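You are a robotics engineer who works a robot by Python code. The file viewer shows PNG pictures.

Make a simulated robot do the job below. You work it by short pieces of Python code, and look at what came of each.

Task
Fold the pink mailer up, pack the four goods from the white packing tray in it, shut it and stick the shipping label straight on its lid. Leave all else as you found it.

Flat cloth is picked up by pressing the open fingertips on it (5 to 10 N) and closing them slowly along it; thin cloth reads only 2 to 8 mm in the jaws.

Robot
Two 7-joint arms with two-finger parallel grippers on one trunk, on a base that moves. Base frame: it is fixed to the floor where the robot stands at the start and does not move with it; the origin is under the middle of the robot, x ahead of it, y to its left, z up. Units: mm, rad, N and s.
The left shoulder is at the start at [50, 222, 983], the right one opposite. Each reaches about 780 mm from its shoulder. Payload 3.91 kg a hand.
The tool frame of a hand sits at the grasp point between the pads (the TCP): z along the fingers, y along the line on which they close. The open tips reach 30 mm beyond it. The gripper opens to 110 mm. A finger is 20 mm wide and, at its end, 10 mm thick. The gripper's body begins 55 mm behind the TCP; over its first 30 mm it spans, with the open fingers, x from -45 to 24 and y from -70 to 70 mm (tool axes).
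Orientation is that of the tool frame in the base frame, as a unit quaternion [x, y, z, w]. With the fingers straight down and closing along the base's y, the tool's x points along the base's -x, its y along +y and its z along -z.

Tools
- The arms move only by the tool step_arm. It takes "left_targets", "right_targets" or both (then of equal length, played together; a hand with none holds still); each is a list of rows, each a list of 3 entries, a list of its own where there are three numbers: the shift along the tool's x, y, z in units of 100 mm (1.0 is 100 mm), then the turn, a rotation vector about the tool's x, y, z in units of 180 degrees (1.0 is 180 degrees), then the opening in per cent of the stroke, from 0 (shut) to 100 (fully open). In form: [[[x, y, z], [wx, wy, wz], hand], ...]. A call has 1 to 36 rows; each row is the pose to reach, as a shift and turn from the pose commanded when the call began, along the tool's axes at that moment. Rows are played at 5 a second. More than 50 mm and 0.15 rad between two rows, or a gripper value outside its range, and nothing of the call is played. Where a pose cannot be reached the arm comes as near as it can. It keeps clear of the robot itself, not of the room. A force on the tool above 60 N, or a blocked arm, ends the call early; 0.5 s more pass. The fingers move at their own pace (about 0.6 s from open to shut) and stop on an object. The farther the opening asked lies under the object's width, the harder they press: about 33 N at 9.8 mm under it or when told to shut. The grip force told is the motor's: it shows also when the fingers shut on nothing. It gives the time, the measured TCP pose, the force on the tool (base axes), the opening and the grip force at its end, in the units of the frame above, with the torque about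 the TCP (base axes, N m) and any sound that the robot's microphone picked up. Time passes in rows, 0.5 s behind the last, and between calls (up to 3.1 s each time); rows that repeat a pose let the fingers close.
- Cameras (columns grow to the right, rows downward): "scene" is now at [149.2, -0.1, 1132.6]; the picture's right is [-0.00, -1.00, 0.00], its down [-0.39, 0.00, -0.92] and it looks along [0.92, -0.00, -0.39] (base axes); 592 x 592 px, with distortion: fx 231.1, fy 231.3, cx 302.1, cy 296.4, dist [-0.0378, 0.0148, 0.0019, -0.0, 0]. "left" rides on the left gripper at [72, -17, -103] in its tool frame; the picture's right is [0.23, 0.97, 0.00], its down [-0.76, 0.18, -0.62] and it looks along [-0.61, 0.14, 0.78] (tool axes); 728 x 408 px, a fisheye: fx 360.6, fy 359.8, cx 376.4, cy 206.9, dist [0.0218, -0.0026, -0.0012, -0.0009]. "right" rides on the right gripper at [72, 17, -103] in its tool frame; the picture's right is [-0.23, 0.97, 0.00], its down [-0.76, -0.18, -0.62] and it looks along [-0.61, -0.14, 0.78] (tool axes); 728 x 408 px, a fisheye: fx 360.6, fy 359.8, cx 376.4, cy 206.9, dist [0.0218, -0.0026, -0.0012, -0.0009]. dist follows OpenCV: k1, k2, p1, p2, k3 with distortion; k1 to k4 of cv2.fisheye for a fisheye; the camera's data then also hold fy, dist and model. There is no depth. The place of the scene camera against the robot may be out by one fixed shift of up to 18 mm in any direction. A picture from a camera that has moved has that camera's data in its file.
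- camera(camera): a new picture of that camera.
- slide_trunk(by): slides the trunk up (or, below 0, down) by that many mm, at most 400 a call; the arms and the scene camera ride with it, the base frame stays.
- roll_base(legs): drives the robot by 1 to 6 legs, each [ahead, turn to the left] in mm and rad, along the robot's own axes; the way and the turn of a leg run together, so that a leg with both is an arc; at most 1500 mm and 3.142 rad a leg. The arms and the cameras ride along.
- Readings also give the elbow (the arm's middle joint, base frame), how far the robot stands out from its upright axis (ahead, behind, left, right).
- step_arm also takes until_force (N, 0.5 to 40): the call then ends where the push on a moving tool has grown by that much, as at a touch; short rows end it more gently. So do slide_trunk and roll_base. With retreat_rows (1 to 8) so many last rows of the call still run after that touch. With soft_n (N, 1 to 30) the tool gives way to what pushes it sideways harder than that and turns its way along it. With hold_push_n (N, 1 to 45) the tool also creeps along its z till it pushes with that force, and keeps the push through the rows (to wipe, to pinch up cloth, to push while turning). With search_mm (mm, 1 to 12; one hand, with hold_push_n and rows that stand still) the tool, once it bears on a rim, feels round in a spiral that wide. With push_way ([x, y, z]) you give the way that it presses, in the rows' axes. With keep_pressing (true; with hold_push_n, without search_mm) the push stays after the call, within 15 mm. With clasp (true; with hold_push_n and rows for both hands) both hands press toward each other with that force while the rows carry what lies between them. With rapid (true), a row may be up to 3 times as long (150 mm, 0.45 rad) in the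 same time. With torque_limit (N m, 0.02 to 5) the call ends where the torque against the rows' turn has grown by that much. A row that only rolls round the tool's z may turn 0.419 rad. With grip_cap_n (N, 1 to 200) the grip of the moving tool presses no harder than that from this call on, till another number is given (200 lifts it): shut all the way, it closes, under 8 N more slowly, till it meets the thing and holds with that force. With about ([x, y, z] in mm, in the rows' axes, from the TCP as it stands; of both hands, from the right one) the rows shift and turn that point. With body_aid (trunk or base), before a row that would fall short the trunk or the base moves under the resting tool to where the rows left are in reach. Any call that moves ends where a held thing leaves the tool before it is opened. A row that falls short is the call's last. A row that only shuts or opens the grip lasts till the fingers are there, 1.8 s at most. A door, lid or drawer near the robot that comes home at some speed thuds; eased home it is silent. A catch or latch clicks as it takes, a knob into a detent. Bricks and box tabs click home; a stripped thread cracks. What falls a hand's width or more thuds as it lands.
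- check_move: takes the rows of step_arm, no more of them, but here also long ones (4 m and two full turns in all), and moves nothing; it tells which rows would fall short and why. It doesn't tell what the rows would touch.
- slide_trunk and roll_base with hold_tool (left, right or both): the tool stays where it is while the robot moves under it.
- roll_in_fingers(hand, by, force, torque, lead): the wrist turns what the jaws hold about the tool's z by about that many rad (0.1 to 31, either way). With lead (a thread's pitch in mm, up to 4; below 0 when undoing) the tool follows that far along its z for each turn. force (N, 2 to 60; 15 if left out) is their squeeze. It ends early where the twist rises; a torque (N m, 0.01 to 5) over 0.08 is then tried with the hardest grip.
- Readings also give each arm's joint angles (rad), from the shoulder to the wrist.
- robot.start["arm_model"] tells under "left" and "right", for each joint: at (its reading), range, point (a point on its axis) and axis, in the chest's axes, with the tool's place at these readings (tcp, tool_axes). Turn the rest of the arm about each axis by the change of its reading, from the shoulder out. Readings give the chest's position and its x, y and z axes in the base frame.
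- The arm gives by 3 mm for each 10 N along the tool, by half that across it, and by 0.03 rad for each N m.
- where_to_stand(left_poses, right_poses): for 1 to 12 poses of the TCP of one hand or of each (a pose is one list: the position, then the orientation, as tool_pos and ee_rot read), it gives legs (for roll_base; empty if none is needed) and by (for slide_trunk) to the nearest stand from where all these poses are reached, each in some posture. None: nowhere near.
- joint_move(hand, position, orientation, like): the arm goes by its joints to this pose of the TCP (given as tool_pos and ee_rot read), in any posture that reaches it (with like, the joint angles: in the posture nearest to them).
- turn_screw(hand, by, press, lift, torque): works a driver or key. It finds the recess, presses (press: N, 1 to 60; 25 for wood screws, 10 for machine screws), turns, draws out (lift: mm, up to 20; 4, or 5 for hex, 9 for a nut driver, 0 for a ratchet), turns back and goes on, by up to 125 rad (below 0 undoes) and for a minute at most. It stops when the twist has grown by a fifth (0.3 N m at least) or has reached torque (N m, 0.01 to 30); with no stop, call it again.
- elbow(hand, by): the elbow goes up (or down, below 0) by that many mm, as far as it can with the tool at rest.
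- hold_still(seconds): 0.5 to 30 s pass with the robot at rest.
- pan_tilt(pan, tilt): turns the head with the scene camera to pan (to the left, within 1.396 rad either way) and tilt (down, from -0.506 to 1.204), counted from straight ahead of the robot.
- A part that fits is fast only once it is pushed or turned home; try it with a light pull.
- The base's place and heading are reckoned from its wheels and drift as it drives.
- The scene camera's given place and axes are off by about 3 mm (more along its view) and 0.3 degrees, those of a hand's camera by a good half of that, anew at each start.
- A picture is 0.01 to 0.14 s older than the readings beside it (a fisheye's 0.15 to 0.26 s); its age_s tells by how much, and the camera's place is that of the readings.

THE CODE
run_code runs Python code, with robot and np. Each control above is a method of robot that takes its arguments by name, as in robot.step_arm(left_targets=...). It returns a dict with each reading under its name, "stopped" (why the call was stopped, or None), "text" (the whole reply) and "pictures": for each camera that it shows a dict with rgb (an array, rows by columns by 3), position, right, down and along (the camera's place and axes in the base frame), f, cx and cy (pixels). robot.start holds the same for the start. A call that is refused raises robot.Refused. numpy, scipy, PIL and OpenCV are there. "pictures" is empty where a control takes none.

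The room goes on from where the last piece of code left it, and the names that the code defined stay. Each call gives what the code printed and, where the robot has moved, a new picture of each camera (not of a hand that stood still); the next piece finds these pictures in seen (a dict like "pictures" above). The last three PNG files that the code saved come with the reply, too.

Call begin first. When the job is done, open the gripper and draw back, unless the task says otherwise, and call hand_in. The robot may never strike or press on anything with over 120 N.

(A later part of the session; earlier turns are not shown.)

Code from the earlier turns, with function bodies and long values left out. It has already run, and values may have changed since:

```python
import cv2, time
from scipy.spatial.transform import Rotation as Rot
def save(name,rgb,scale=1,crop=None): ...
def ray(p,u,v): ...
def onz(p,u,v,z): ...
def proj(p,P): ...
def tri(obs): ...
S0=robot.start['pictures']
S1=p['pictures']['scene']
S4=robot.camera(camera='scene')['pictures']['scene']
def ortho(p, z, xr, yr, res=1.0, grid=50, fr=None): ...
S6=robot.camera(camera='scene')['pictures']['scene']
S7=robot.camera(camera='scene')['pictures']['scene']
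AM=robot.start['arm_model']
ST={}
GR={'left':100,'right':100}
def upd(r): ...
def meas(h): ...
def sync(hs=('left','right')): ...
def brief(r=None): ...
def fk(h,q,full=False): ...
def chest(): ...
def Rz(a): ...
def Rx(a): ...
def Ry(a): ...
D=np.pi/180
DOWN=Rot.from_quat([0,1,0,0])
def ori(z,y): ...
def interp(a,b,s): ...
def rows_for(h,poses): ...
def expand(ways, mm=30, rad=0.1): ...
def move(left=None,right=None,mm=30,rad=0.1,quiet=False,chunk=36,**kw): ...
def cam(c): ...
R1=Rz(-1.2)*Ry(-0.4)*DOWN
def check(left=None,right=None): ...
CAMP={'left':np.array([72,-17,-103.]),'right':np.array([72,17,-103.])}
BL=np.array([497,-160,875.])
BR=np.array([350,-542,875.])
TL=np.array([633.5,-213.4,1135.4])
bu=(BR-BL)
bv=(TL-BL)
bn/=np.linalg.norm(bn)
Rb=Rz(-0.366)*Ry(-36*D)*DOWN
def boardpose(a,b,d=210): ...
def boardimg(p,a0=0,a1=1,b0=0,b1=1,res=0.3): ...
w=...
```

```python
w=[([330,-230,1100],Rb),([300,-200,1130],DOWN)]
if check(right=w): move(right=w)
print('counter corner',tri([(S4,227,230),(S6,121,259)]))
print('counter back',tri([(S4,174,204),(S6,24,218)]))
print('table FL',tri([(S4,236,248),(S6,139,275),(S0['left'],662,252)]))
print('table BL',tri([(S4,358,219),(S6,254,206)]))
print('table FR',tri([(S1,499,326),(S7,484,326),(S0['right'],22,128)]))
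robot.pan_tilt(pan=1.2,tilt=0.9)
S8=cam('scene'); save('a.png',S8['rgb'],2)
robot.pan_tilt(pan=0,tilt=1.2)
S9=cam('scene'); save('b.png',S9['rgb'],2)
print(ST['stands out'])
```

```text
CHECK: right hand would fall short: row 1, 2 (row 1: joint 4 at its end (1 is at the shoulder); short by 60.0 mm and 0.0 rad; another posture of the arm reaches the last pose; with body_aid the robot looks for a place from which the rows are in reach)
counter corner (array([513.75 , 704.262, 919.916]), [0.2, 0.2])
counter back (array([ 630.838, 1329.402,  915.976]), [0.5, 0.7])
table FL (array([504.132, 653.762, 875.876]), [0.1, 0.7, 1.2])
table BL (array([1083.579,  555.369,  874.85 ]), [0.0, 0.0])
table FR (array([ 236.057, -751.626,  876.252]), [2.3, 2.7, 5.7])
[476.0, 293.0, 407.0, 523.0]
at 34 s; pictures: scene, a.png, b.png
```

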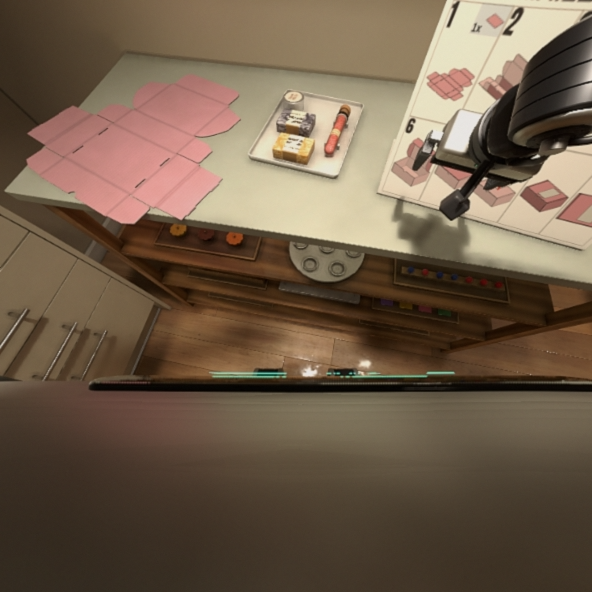

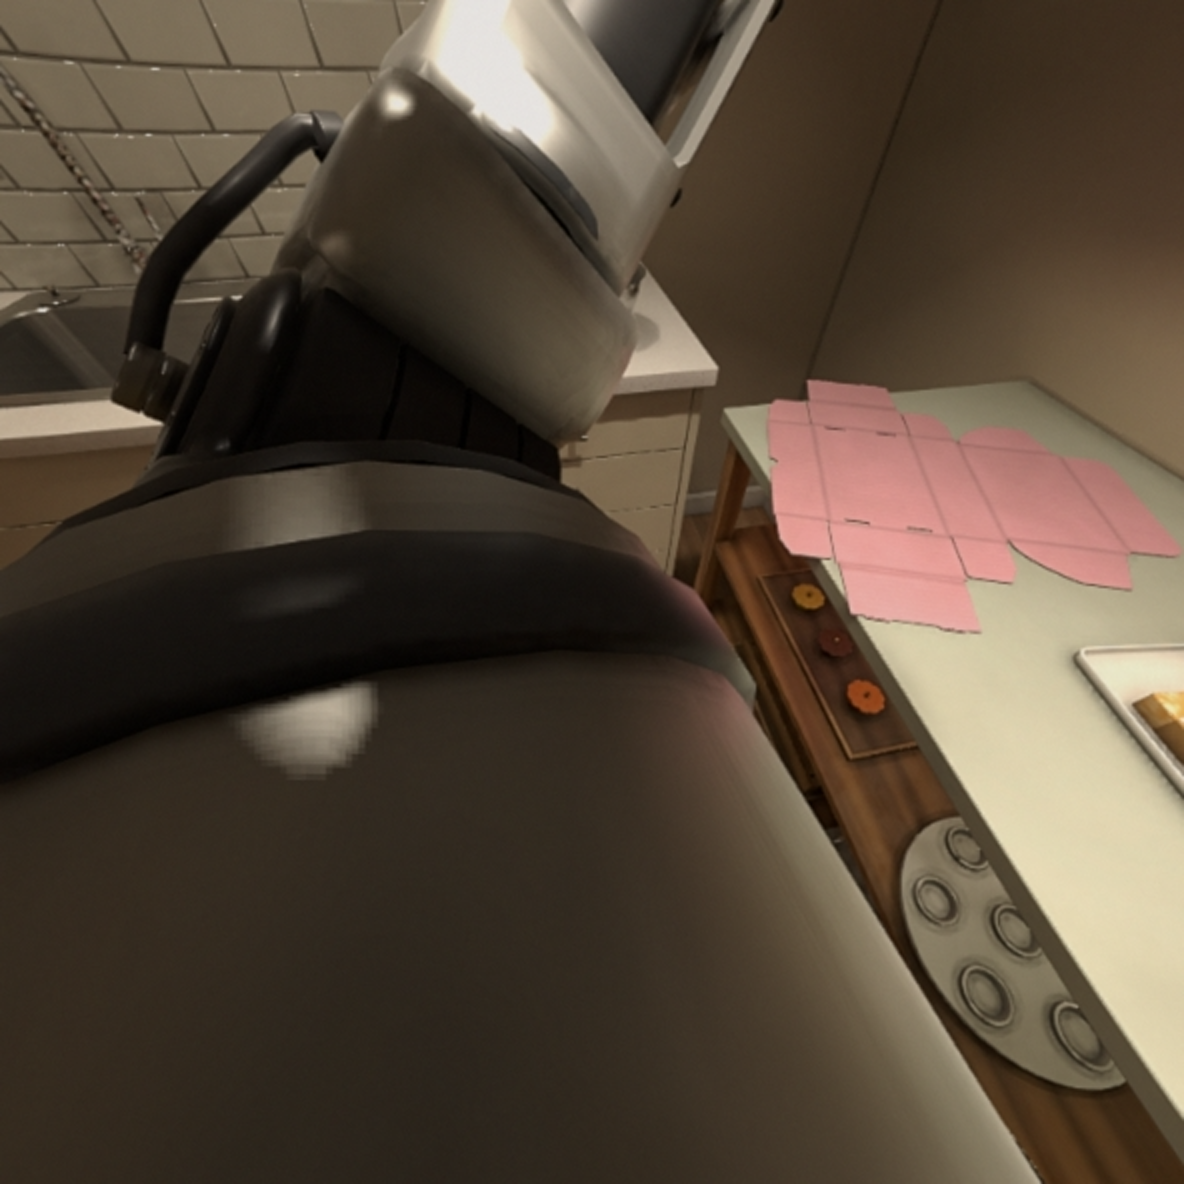

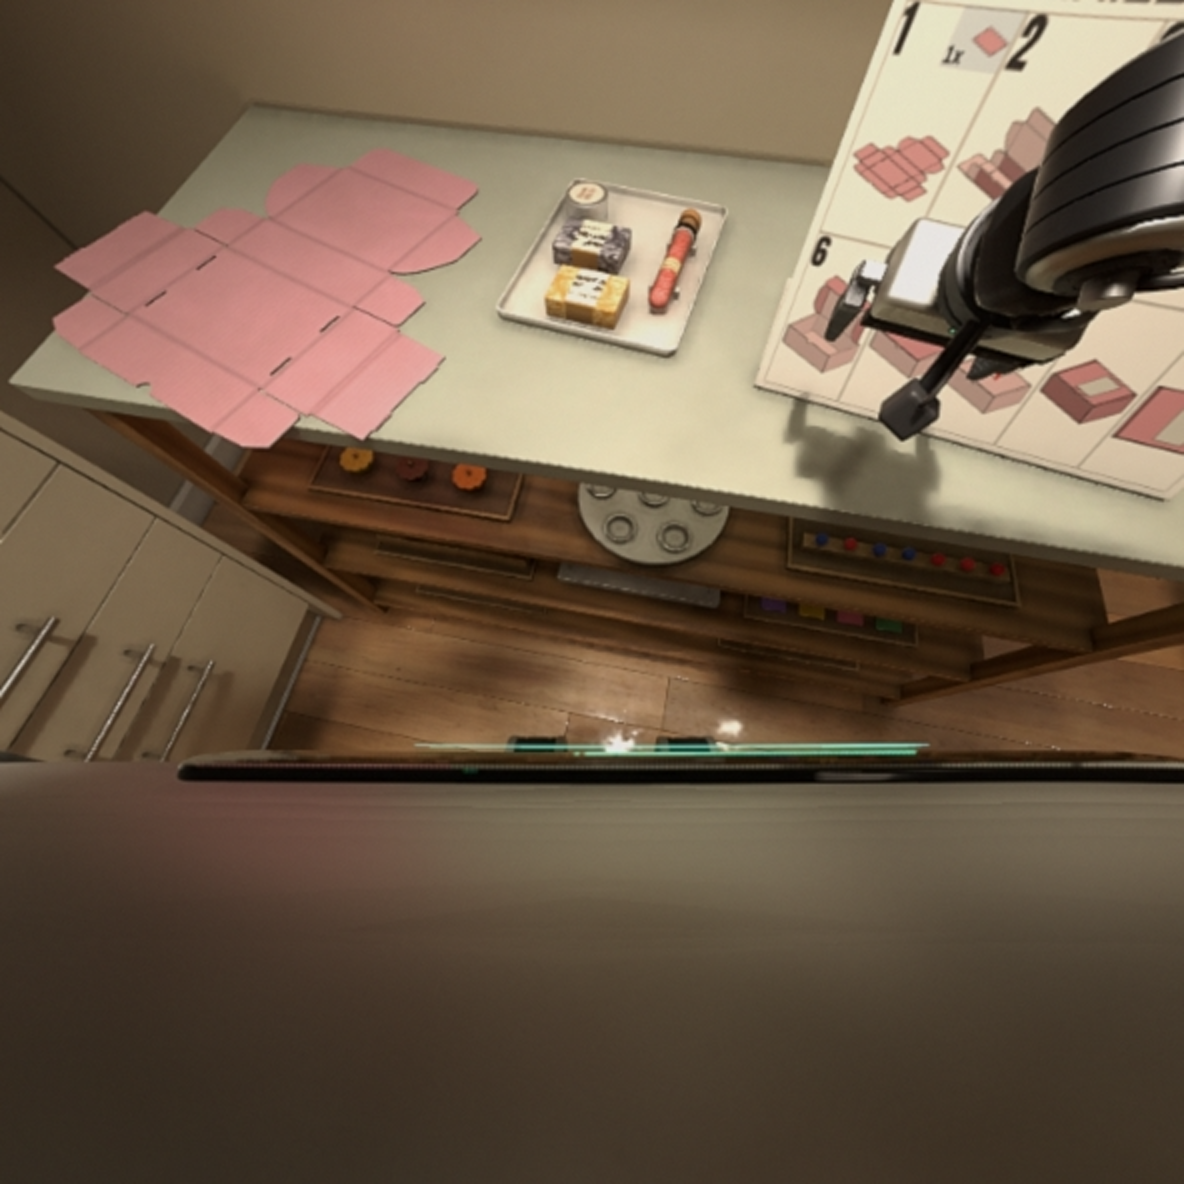

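```python
LIM={h:np.array(AM[h]['range']) for h in AM}
def ik(h,p,R,q0,ch=None,iters=60,null=None):
    c,C=ch if ch is not None else chest()
    pl=C.T@(np.array(p,float)-c); Rl=C.T@R.as_matrix(); q=np.array(q0,float); lo,hi=LIM[h][:,0]+0.02,LIM[h][:,1]-0.02
    for it in range(iters):
        pp,RR,pts,ax=fk(h,q,True)
        e=np.r_[(pl-pp)/200,Rot.from_matrix(Rl@RR.T).as_rotvec()]
        if np.linalg.norm(e)<1e-3 and (null is None or it>15): break
        J=np.vstack([np.cross(ax,pp-pts).T/200,ax.T]); free=np.ones(7,bool)
        for _ in range(4):
            Jf=J*free; Ji=Jf.T@np.linalg.inv(Jf@Jf.T+1e-3*np.eye(6)); dq=Ji@e
            if null is not None and it<=15: dq+= (np.eye(7)*free-Ji@Jf)@(null(q))
            bad=((q+dq>hi)&(q>=hi-1e-6))|((q+dq<lo)&(q<=lo+1e-6))
            if not (bad&free).any(): break
            free&=~bad
        dq*=min(1,0.4/np.abs(dq).max()) if np.abs(dq).max()>0 else 1
        q=np.clip(q+dq,lo,hi)
    pp,RR,pts,ax=fk(h,q,True)
    return q,np.linalg.norm(pl-pp),Rot.from_matrix(Rl@RR.T).magnitude(),(C@pts.T).T+c
w=[([400,-230,1130],Rb),([380,-200,1130],DOWN),([330,-200,1130],Ry(0.6)*DOWN)]
for k in (3,2,1):
    if check(right=w[:k]): move(right=w[:k]); break
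save('a.png',cam('right')['rgb'][::-1,::-1],2)
```

```text
t=37.9 stopped=None
  l p=[327.6, 99.2, 1311.7] F=[0.3, 0.6, -1.0] T=[0.02, 0.0, 0.02] w=110.0 gf=0.0 q=[2.3, 0.48, -1.4, 1.58, 2.29, -2.01, 1.33]
  r p=[329.6, -198.7, 1130.0] F=[-0.8, -0.8, -0.3] T=[-0.02, 0.02, 0.01] w=110.1 gf=0.1 q=[2.0, 0.8, -1.79, 1.77, -0.75, 1.93, -2.09]
  >>right joints allow a turn about the tool's z of: [5.411, -0.873]
at 38 s; pictures: scene, right, a.png
```

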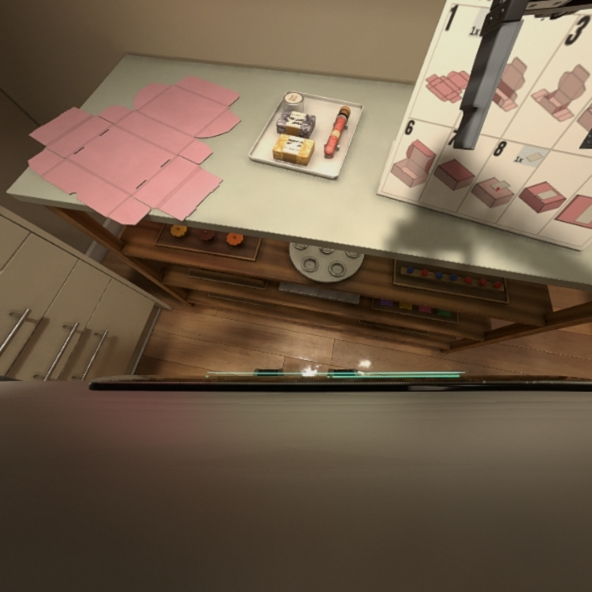

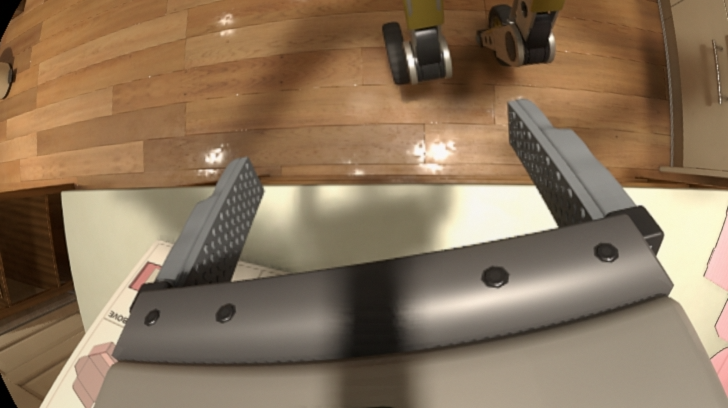

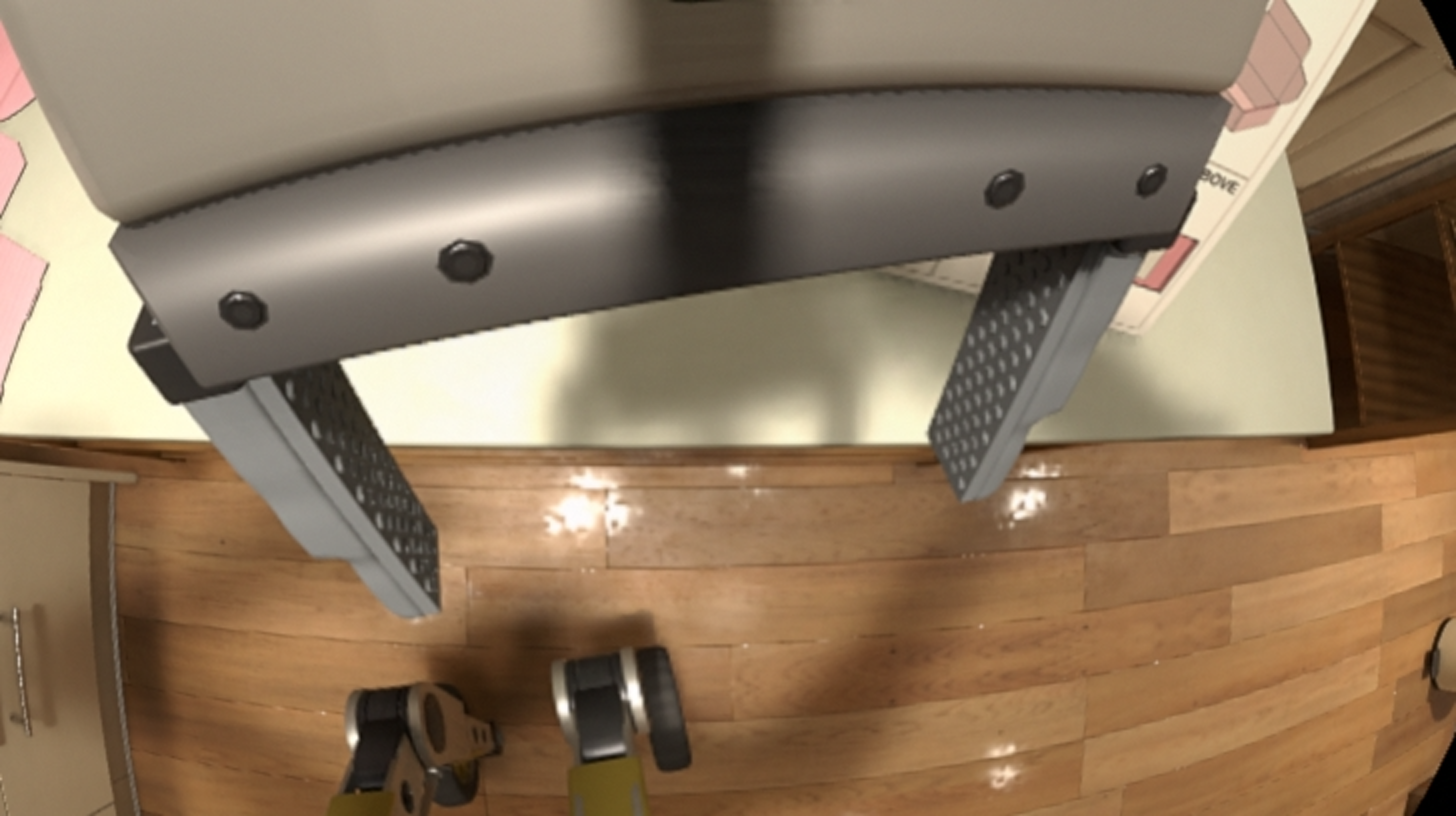

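```python
w=[([330,-200,1280],DOWN)]
if check(right=w): move(right=w,quiet=True)
robot.pan_tilt(pan=0,tilt=0.8)
r=upd(robot.roll_base(legs=[[0,1.39],[425,0]])); print(r['text'])
```

```text
time_s: 47.1
left_tool_pos: [43.9, 759.0, 1311.1]
left_ee_rot: [-0.638, 0.77, 0.0, 0.0]
left_contact_force: [0.9, 0.5, 0.2]
left_wrist_torque: [-0.01, 0.03, 0.01]
left_grip_width: 110.0
left_gripper_force: 0.1
left_joint angles: [2.297, 0.483, -1.395, 1.587, 2.288, -2.011, 1.332]
left_elbow: [-211.0, 731.8, 1365.5]
right_tool_pos: [337.9, 706.4, 1280.4]
right_ee_rot: [-0.638, 0.77, -0.001, 0.0]
right_contact_force: [0.4, -0.6, 0.2]
right_wrist_torque: [-0.01, 0.01, 0.05]
right_grip_width: 110.1
right_gripper_force: 0.1
right_joint angles: [2.487, 0.803, -1.728, 1.77, -0.827, 1.93, -2.086]
right_elbow: [531.7, 523.1, 1354.4]
trunk travel left (down, up): [-425.0, 57.0]
robot x, y, heading: [78.6, 412.9, 1.379]
stands out: [377.0, 293.0, 408.0, 488.0]
chest position: [79.1, 419.0, 1184.2]
chest axes: [[0.1878, 0.9822, -0.0004], [-0.9822, 0.1878, 0.0], [0.0001, 0.0004, 1.0]]
head pan, tilt: [0.0, 0.801]
at 47 s; pictures: scene, right, left
```

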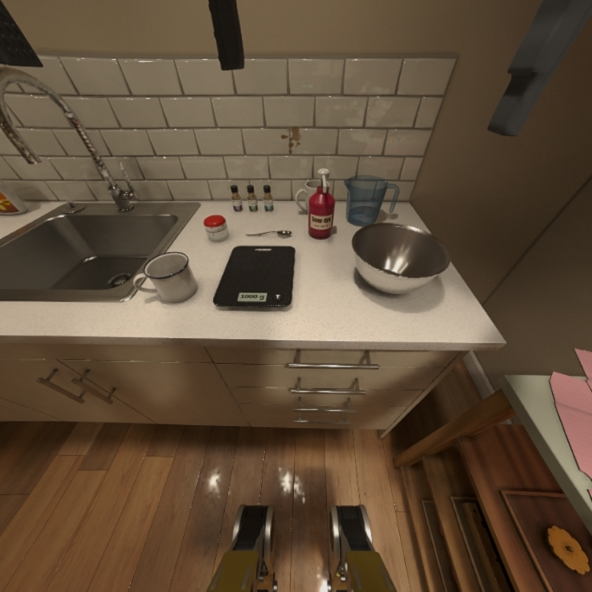

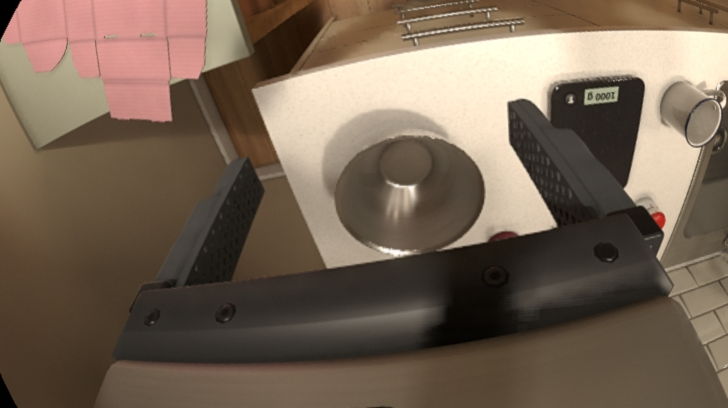

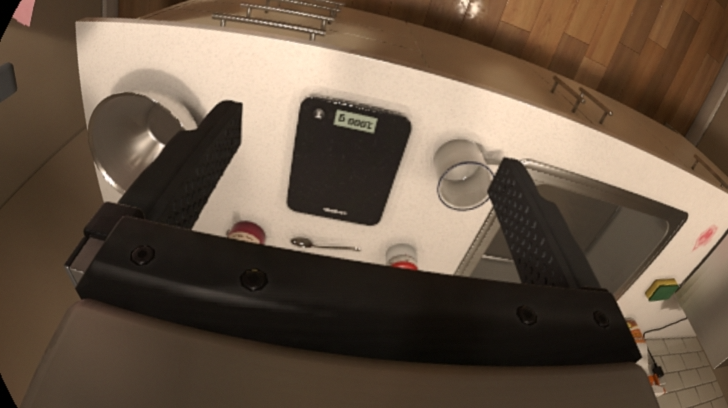

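```python
r=upd(robot.roll_base(legs=[[0,-1.379-0.189]])); print(r['text']); sync()
robot.pan_tilt(pan=0,tilt=0.85)
S=cam('scene'); save('a.png',S['rgb'],2)
TA=-0.189
RT=Rz(TA)
def T2W(P): return RT.apply(np.array(P,float))
def W2T(P): return RT.inv().apply(np.array(P,float))
save('b.png',ortho(S,876,(280,1000),(0,850),0.7,50,T2W))
```

```text
time_s: 51.4
left_tool_pos: [419.8, 460.4, 1311.4]
left_ee_rot: [0.087, 0.996, 0.0, 0.001]
left_contact_force: [-0.7, 0.3, 0.3]
left_wrist_torque: [0.02, 0.0, 0.01]
left_grip_width: 110.0
left_gripper_force: 0.1
left_joint angles: [2.295, 0.482, -1.393, 1.585, 2.286, -2.012, 1.33]
left_elbow: [386.2, 709.6, 1366.8]
right_tool_pos: [371.2, 165.8, 1281.0]
right_ee_rot: [0.086, 0.996, 0.0, 0.0]
right_contact_force: [-0.6, 0.0, 0.3]
right_wrist_torque: [0.0, 0.0, -0.02]
right_grip_width: 110.1
right_gripper_force: 0.0
right_joint angles: [2.485, 0.803, -1.726, 1.77, -0.829, 1.93, -2.086]
right_elbow: [190.8, -29.3, 1356.3]
trunk travel left (down, up): [-425.0, 57.0]
robot x, y, heading: [78.3, 420.5, -0.175]
stands out: [377.0, 293.0, 408.0, 488.0]
chest position: [79.1, 419.0, 1184.2]
chest axes: [[0.9852, -0.1713, 0.0], [0.1713, 0.9852, -0.0002], [0.0001, 0.0002, 1.0]]
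head pan, tilt: [0.0, 0.801]
at 52 s; pictures: scene, right, left, a.png, b.png
```

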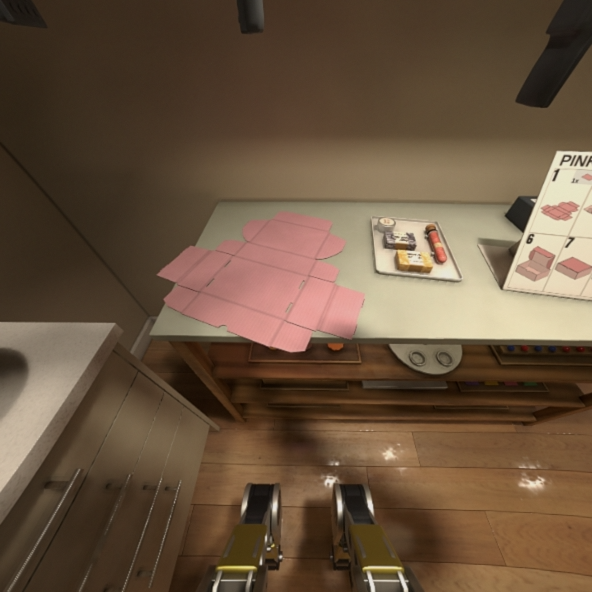

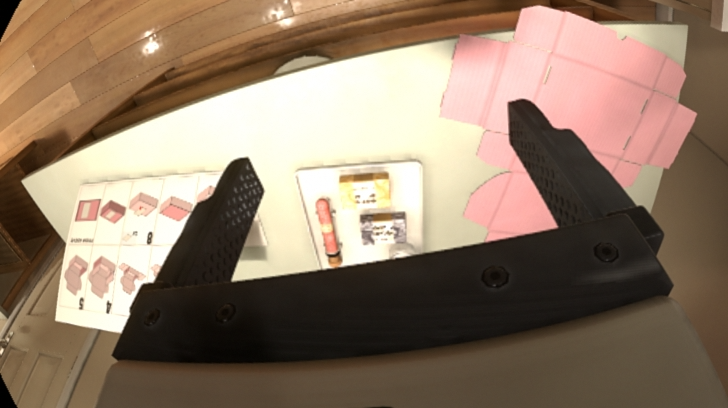

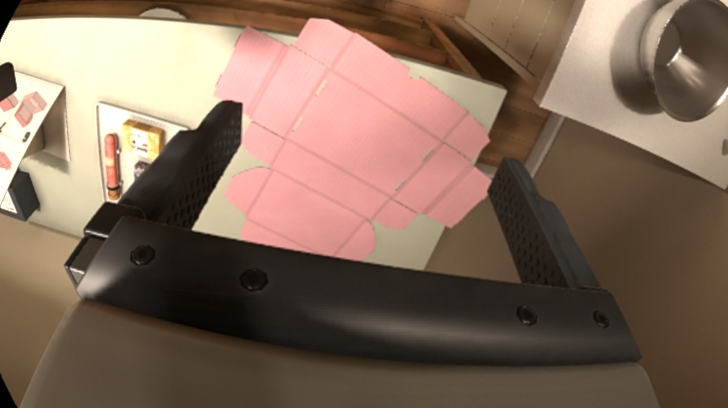

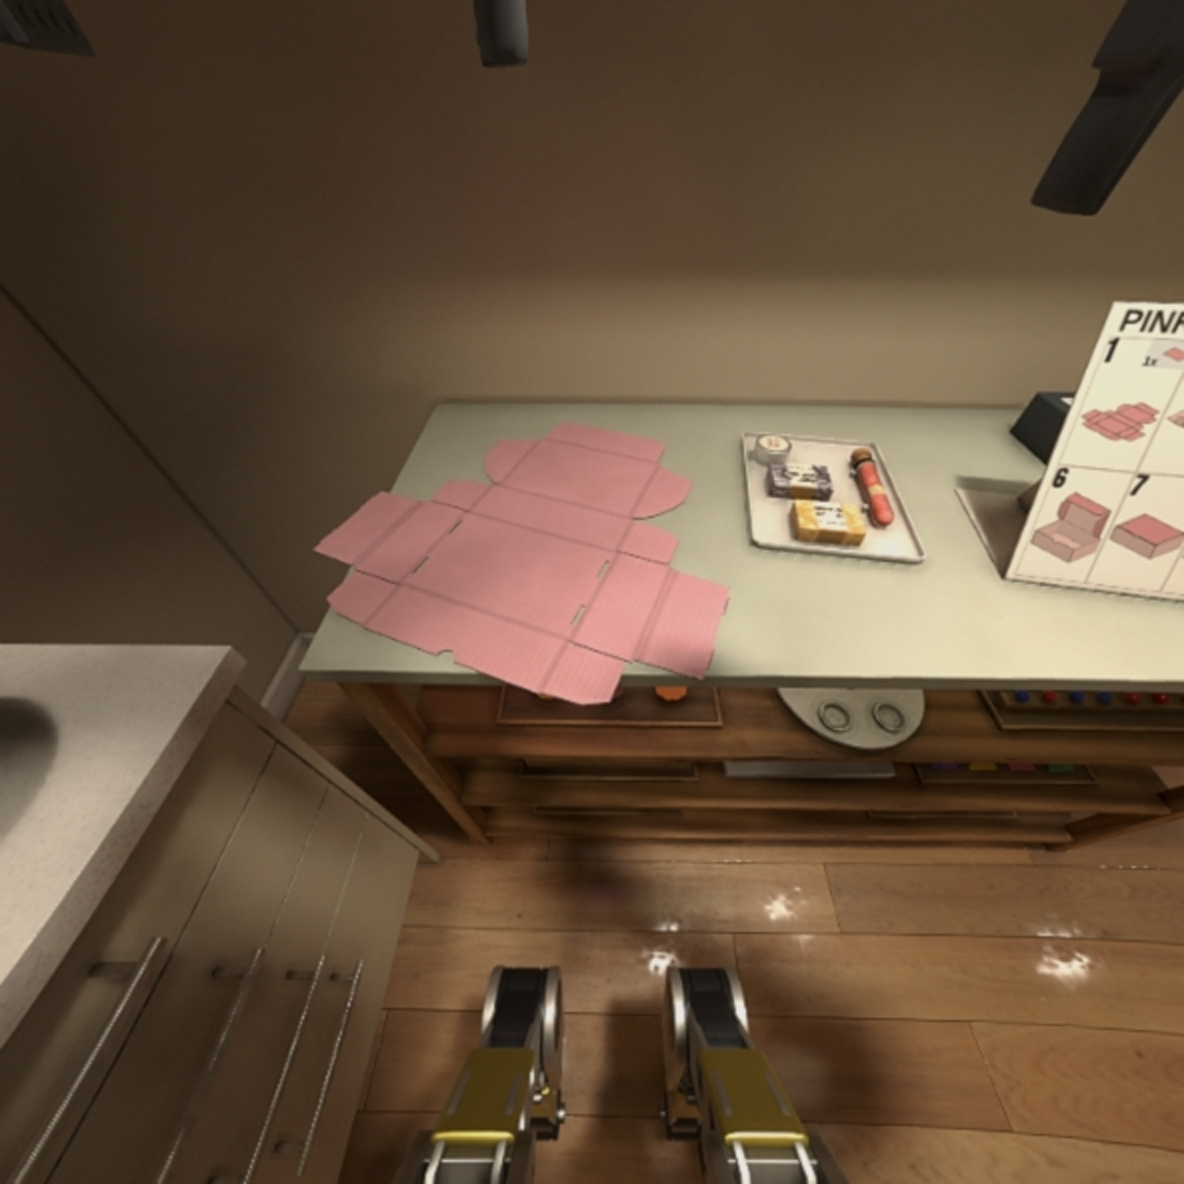

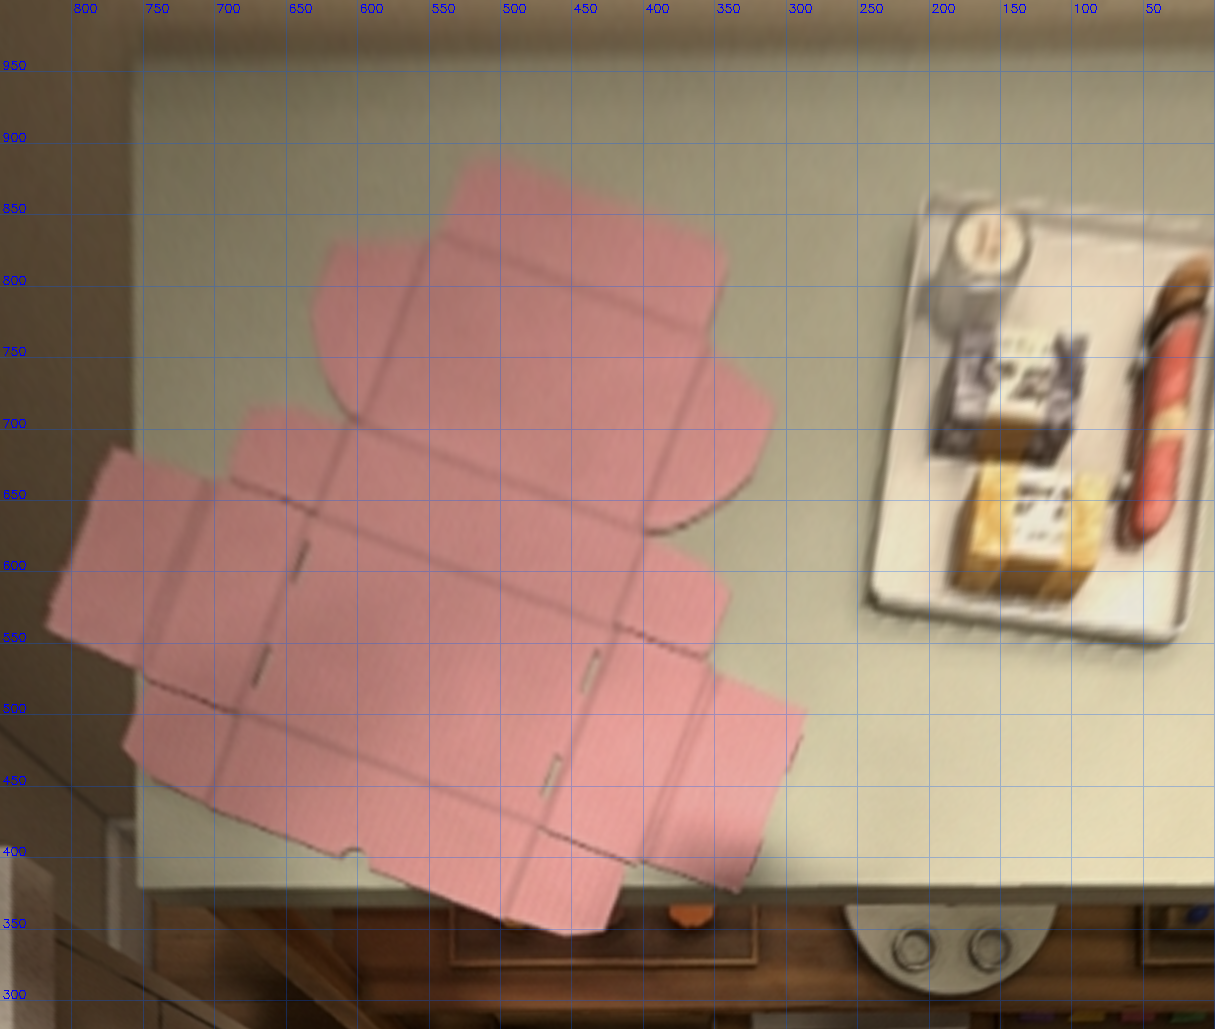

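```python
def meas(h): return W2T(ST[h+'_tool_pos']),RT.inv()*Rot.from_quat(ST[h+'_ee_rot'])
def chest(): return W2T(ST['chest position']),RT.inv().as_matrix()@np.array(ST['chest axes'],float).T
CAL={'scene':(np.zeros(3),np.zeros(3)),'left':(np.zeros(3),np.zeros(3)),'right':(np.zeros(3),np.zeros(3))}
def conv(p,c):
    q=dict(p)
    for k in('position','right','down','along'): q[k]=W2T(p[k])
    q['raw']={k:q[k].copy() for k in('position','right','down','along')}; q['name']=c
    q['chest']=chest()
    return recal(q)
def recal(q):
    dt,dr=CAL[q['name']]; w=q['raw']; M=np.stack([w['right'],w['down'],w['along']],1)
    M2=M@Rot.from_rotvec(dr).as_matrix()
    q['position']=w['position']+(q['chest'][1]@dt if q['name']=='scene' else M@dt)
    q['right'],q['down'],q['along']=M2.T
    return q
def cam(c): return conv(robot.camera(camera=c)['pictures'][c],c)
def brief(r=None):
    r=r or ST
    s='t=%.1f stopped=%s'%(r['time_s'],r.get('stopped'))
    for h in('left','right'):
        if h+'_tool_pos' in r:
            s+='\n  %s p=%s F=%s T=%s w=%s gf=%s q=%s'%(h[0],np.round(W2T(r[h+'_tool_pos']),1).tolist(),np.round(W2T(r[h+'_contact_force']),1).tolist(),np.round(W2T(r[h+'_wrist_torque']),2).tolist(),r[h+'_grip_width'],r[h+'_gripper_force'],np.round(r[h+'_joint angles'],2).tolist())
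    known=('time_s','left_','right_','trunk travel','robot x','stands out','chest','head pan','left joints allow','right joints allow')
    for l in r['text'].split('\n'):
        if not l.startswith(known): s+='\n  >>'+l
    print(s)
def go(left=None,right=None,**kw):
    if not check(left=left,right=right): raise RuntimeError('not in reach')
    return move(left=left,right=right,**kw)
upd(robot.hold_still(seconds=0.5)); sync(); brief(); print(chest())
go(left=[([420,540,1080],DOWN)],right=[([400,200,1130],DOWN)])
L1=cam('left'); save('a.png',ortho(L1,877,(330,760),(280,830),0.45,50))
```

```text
t=52.9 stopped=None
  l p=[325.9, 530.8, 1311.4] F=[-0.2, -0.0, 0.2] T=[0.02, 0.0, -0.02] w=110.0 gf=0.1 q=[2.3, 0.48, -1.39, 1.58, 2.29, -2.01, 1.33]
  r p=[333.4, 232.3, 1280.9] F=[-0.9, 0.2, 1.2] T=[0.05, -0.0, 0.0] w=110.1 gf=0.0 q=[2.48, 0.8, -1.73, 1.77, -0.83, 1.93, -2.09]
(array([  -1.108,  426.283, 1184.2  ]), array([[ 1.   , -0.017,  0.   ],
       [ 0.017,  1.   ,  0.   ],
       [ 0.   ,  0.   ,  1.   ]]))
t=55.2 stopped=None
  l p=[419.5, 539.5, 1079.7] F=[-0.0, 1.2, 0.2] T=[-0.02, -0.0, 0.02] w=110.0 gf=0.0 q=[1.95, 0.57, -1.75, 1.78, 1.89, -1.53, 1.16]
  r p=[399.9, 200.0, 1129.3] F=[-0.2, -0.4, -0.1] T=[-0.0, 0.02, -0.02] w=110.1 gf=0.2 q=[2.2, 0.94, -1.89, 1.9, -1.16, 1.65, -2.2]
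at 55 s; pictures: scene, right, left, a.png
```

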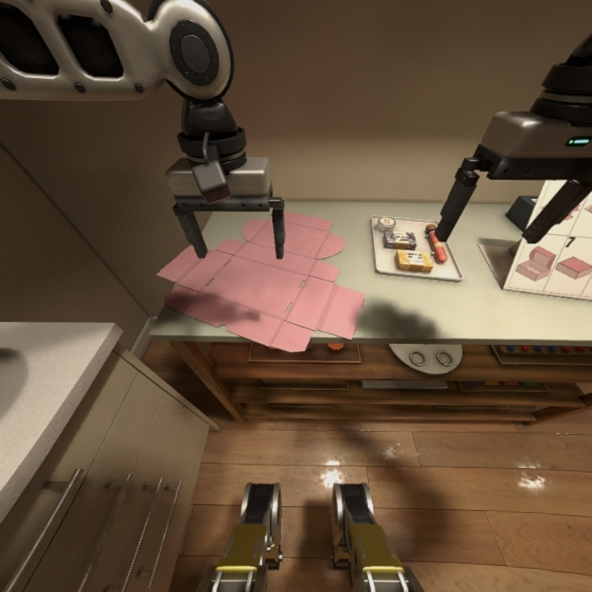

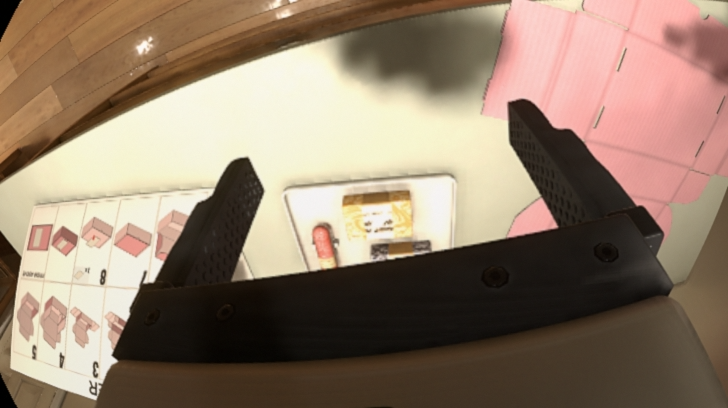

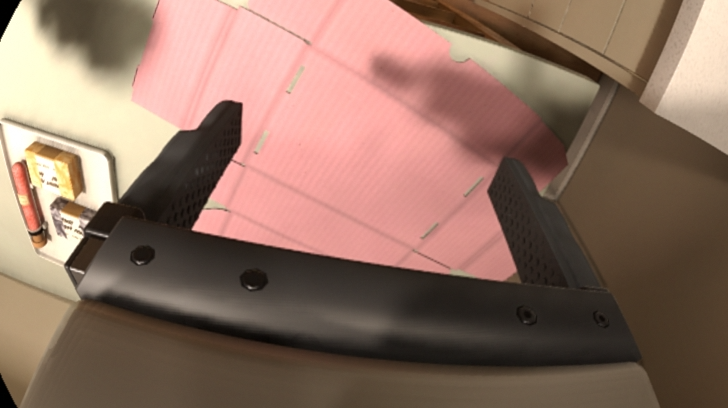

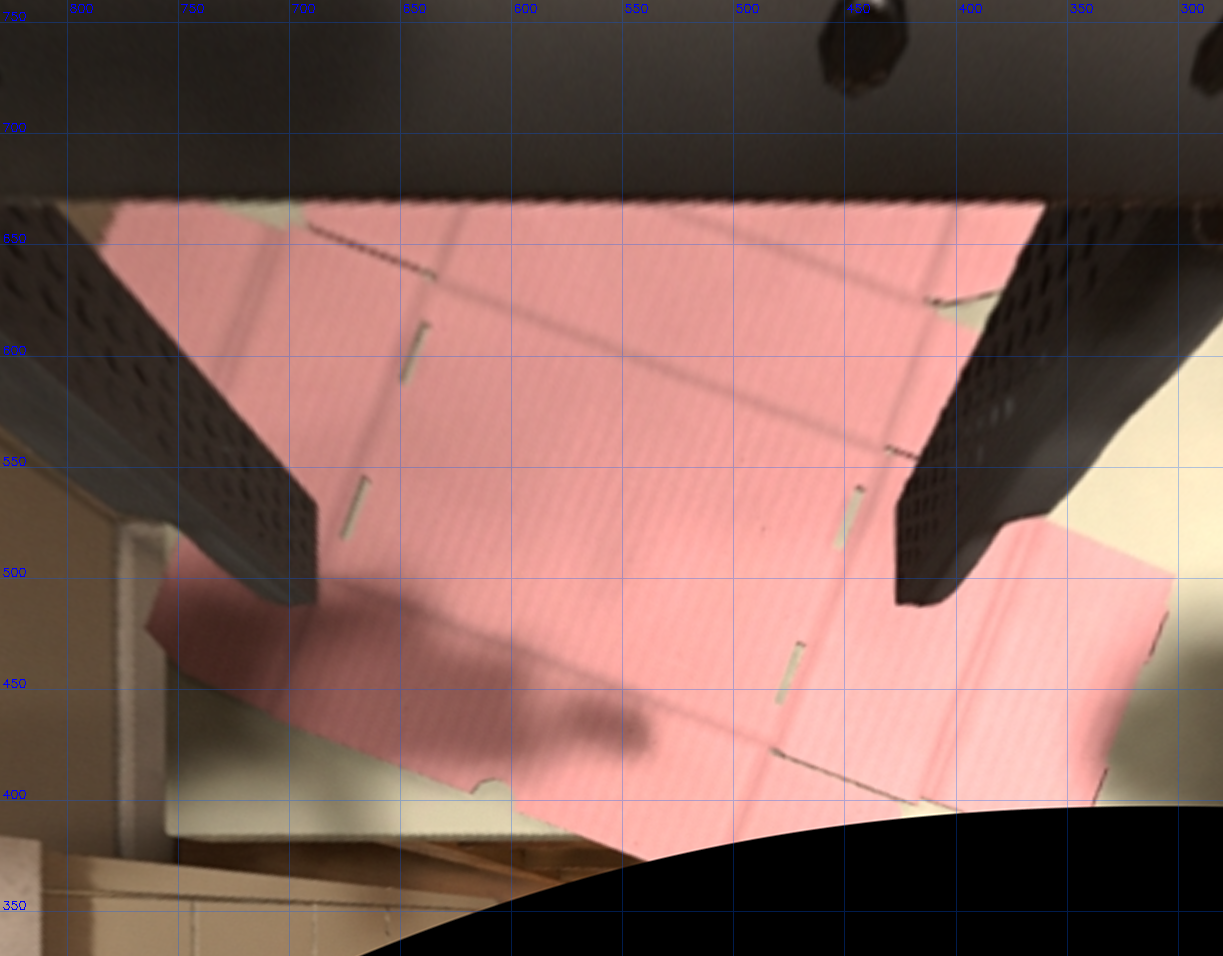

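```python
go(right=[([450,200,935],DOWN,0)])
r=move(right=[([450,200,885],DOWN,0)],mm=2,until_force=3)
upd(robot.hold_still(seconds=1)); brief()
```

```text
t=57.1 stopped=None
  l p=[419.4, 539.8, 1080.1] F=[0.0, -0.2, -0.6] T=[0.01, 0.0, -0.01] w=110.0 gf=0.0 q=[1.95, 0.57, -1.75, 1.78, 1.89, -1.53, 1.16]
  r p=[451.2, 199.2, 933.5] F=[-0.3, -0.3, 0.7] T=[-0.02, -0.02, -0.03] w=0.0 gf=24.3 q=[1.79, 0.83, -2.06, 1.77, -1.48, 1.23, -2.24]
t=62.5 stopped=stopped in row 25 (right hand): the force on the tool changed by as much as was asked; the commanded pose now lies on the row's line, as far along as the tool got
  l p=[418.3, 540.7, 1080.6] F=[-0.7, 0.9, 0.0] T=[0.0, -0.02, 0.0] w=110.0 gf=0.1 q=[1.95, 0.57, -1.76, 1.79, 1.88, -1.53, 1.16]
  r p=[451.3, 200.5, 888.1] F=[-0.4, -1.2, 0.3] T=[-0.02, 0.03, 0.02] w=0.0 gf=24.2 q=[1.7, 0.8, -2.1, 1.73, -1.55, 1.13, -2.23]
  >>stopped in row 25 (right hand): the force on the tool changed by as much as was asked; the commanded pose now lies on the row's line, as far along as the tool got
t=63.5 stopped=None
  l p=[418.3, 540.7, 1080.6] F=[0.4, 0.8, -0.7] T=[0.02, 0.01, 0.01] w=110.0 gf=0.1 q=[1.95, 0.57, -1.76, 1.79, 1.88, -1.53, 1.16]
  r p=[451.3, 200.5, 888.1] F=[-0.5, 0.5, 0.3] T=[0.02, 0.01, -0.01] w=0.0 gf=23.8 q=[1.7, 0.8, -2.1, 1.73, -1.55, 1.13, -2.23]
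at 63 s; pictures: scene, right
```

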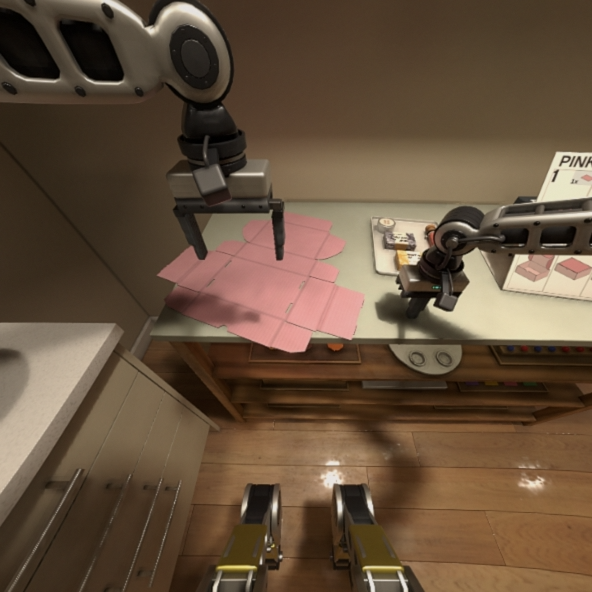

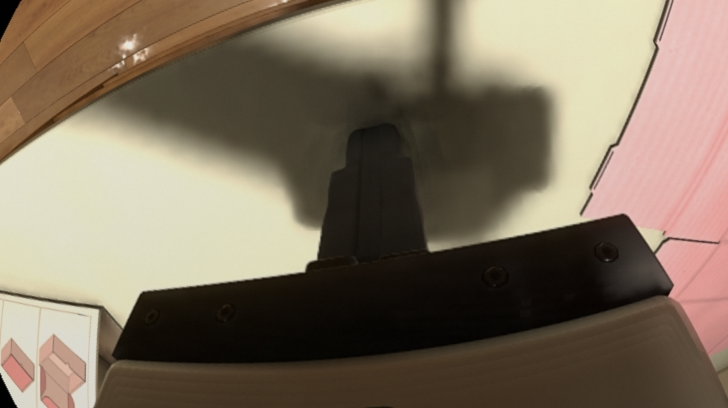

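```python
for z in (887,886,885):
    move(right=[([451,200,z],DOWN,0)],quiet=True); upd(robot.hold_still(seconds=0.6)); print(z,meas('right')[0],W2T(ST['right_contact_force']))
    if ST['right_contact_force'][2]>8: break
move(right=[([451,200,960],DOWN,0)])
```

```text
887 [451.332 200.159 888.1  ] [-0.374 -0.173  2.5  ]
886 [451.332 200.159 888.1  ] [-0.215  0.061  4.8  ]
  ! right off cmd by [0.3 0.2 3.1] mm 0.005 rad
885 [451.313 200.257 888.1  ] [-0.888 -0.679  6.2  ]
t=67.2 stopped=None
  l p=[418.4, 540.7, 1080.7] F=[0.3, -0.4, 0.4] T=[-0.0, 0.01, -0.01] w=110.0 gf=0.1 q=[1.95, 0.57, -1.76, 1.79, 1.88, -1.53, 1.16]
  r p=[451.4, 199.6, 961.9] F=[0.3, 0.1, 0.5] T=[-0.04, -0.01, 0.01] w=0.0 gf=24.1 q=[1.83, 0.86, -2.02, 1.78, -1.45, 1.29, -2.25]
at 67 s; pictures: scene, right
```

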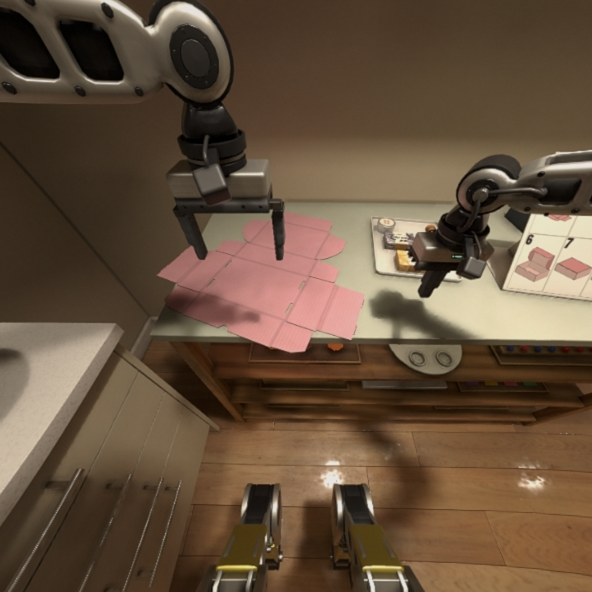

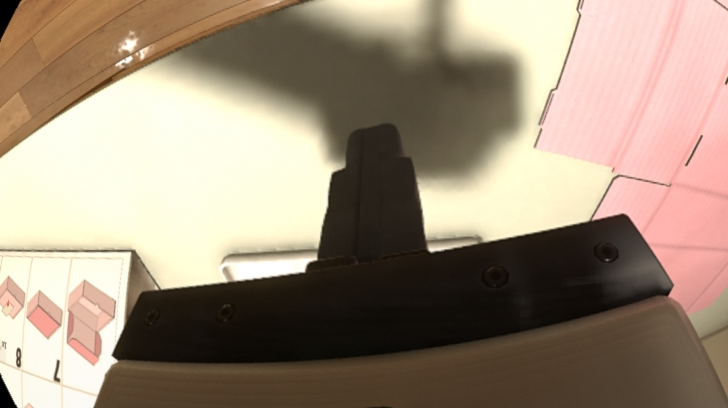

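```python
ZT=858.5
PICS=[]
for P,R in [([400,500,1080],Rz(-0.35)*Ry(0.15)*DOWN),([430,470,960],Rz(-0.35)*DOWN),([500,640,980],Rz(-0.35)*DOWN),([560,520,1080],Rz(-0.35)*Ry(-0.1)*DOWN)]:
    go(left=[(P,R,0)],quiet=True); upd(robot.hold_still(seconds=0.5)); PICS.append(cam('left'))
def B2T(P,pose):
    return Rz(pose[2]).apply(np.array(P,float))+np.array([pose[0],pose[1],0])
BP=np.array([467.,583.,-0.35])
fr=lambda P:B2T(P,BP)
save('a.png',ortho(PICS[0],ZT+2,(-90,260),(-280,280),0.45,50,fr))
save('b.png',ortho(PICS[1],ZT+2,(-90,160),(-280,40),0.3,50,fr))
save('c.png',ortho(PICS[3],ZT+2,(100,460),(-220,220),0.4,50,fr))
```

```text
at 75 s; pictures: scene, left, a.png, b.png, c.png
```

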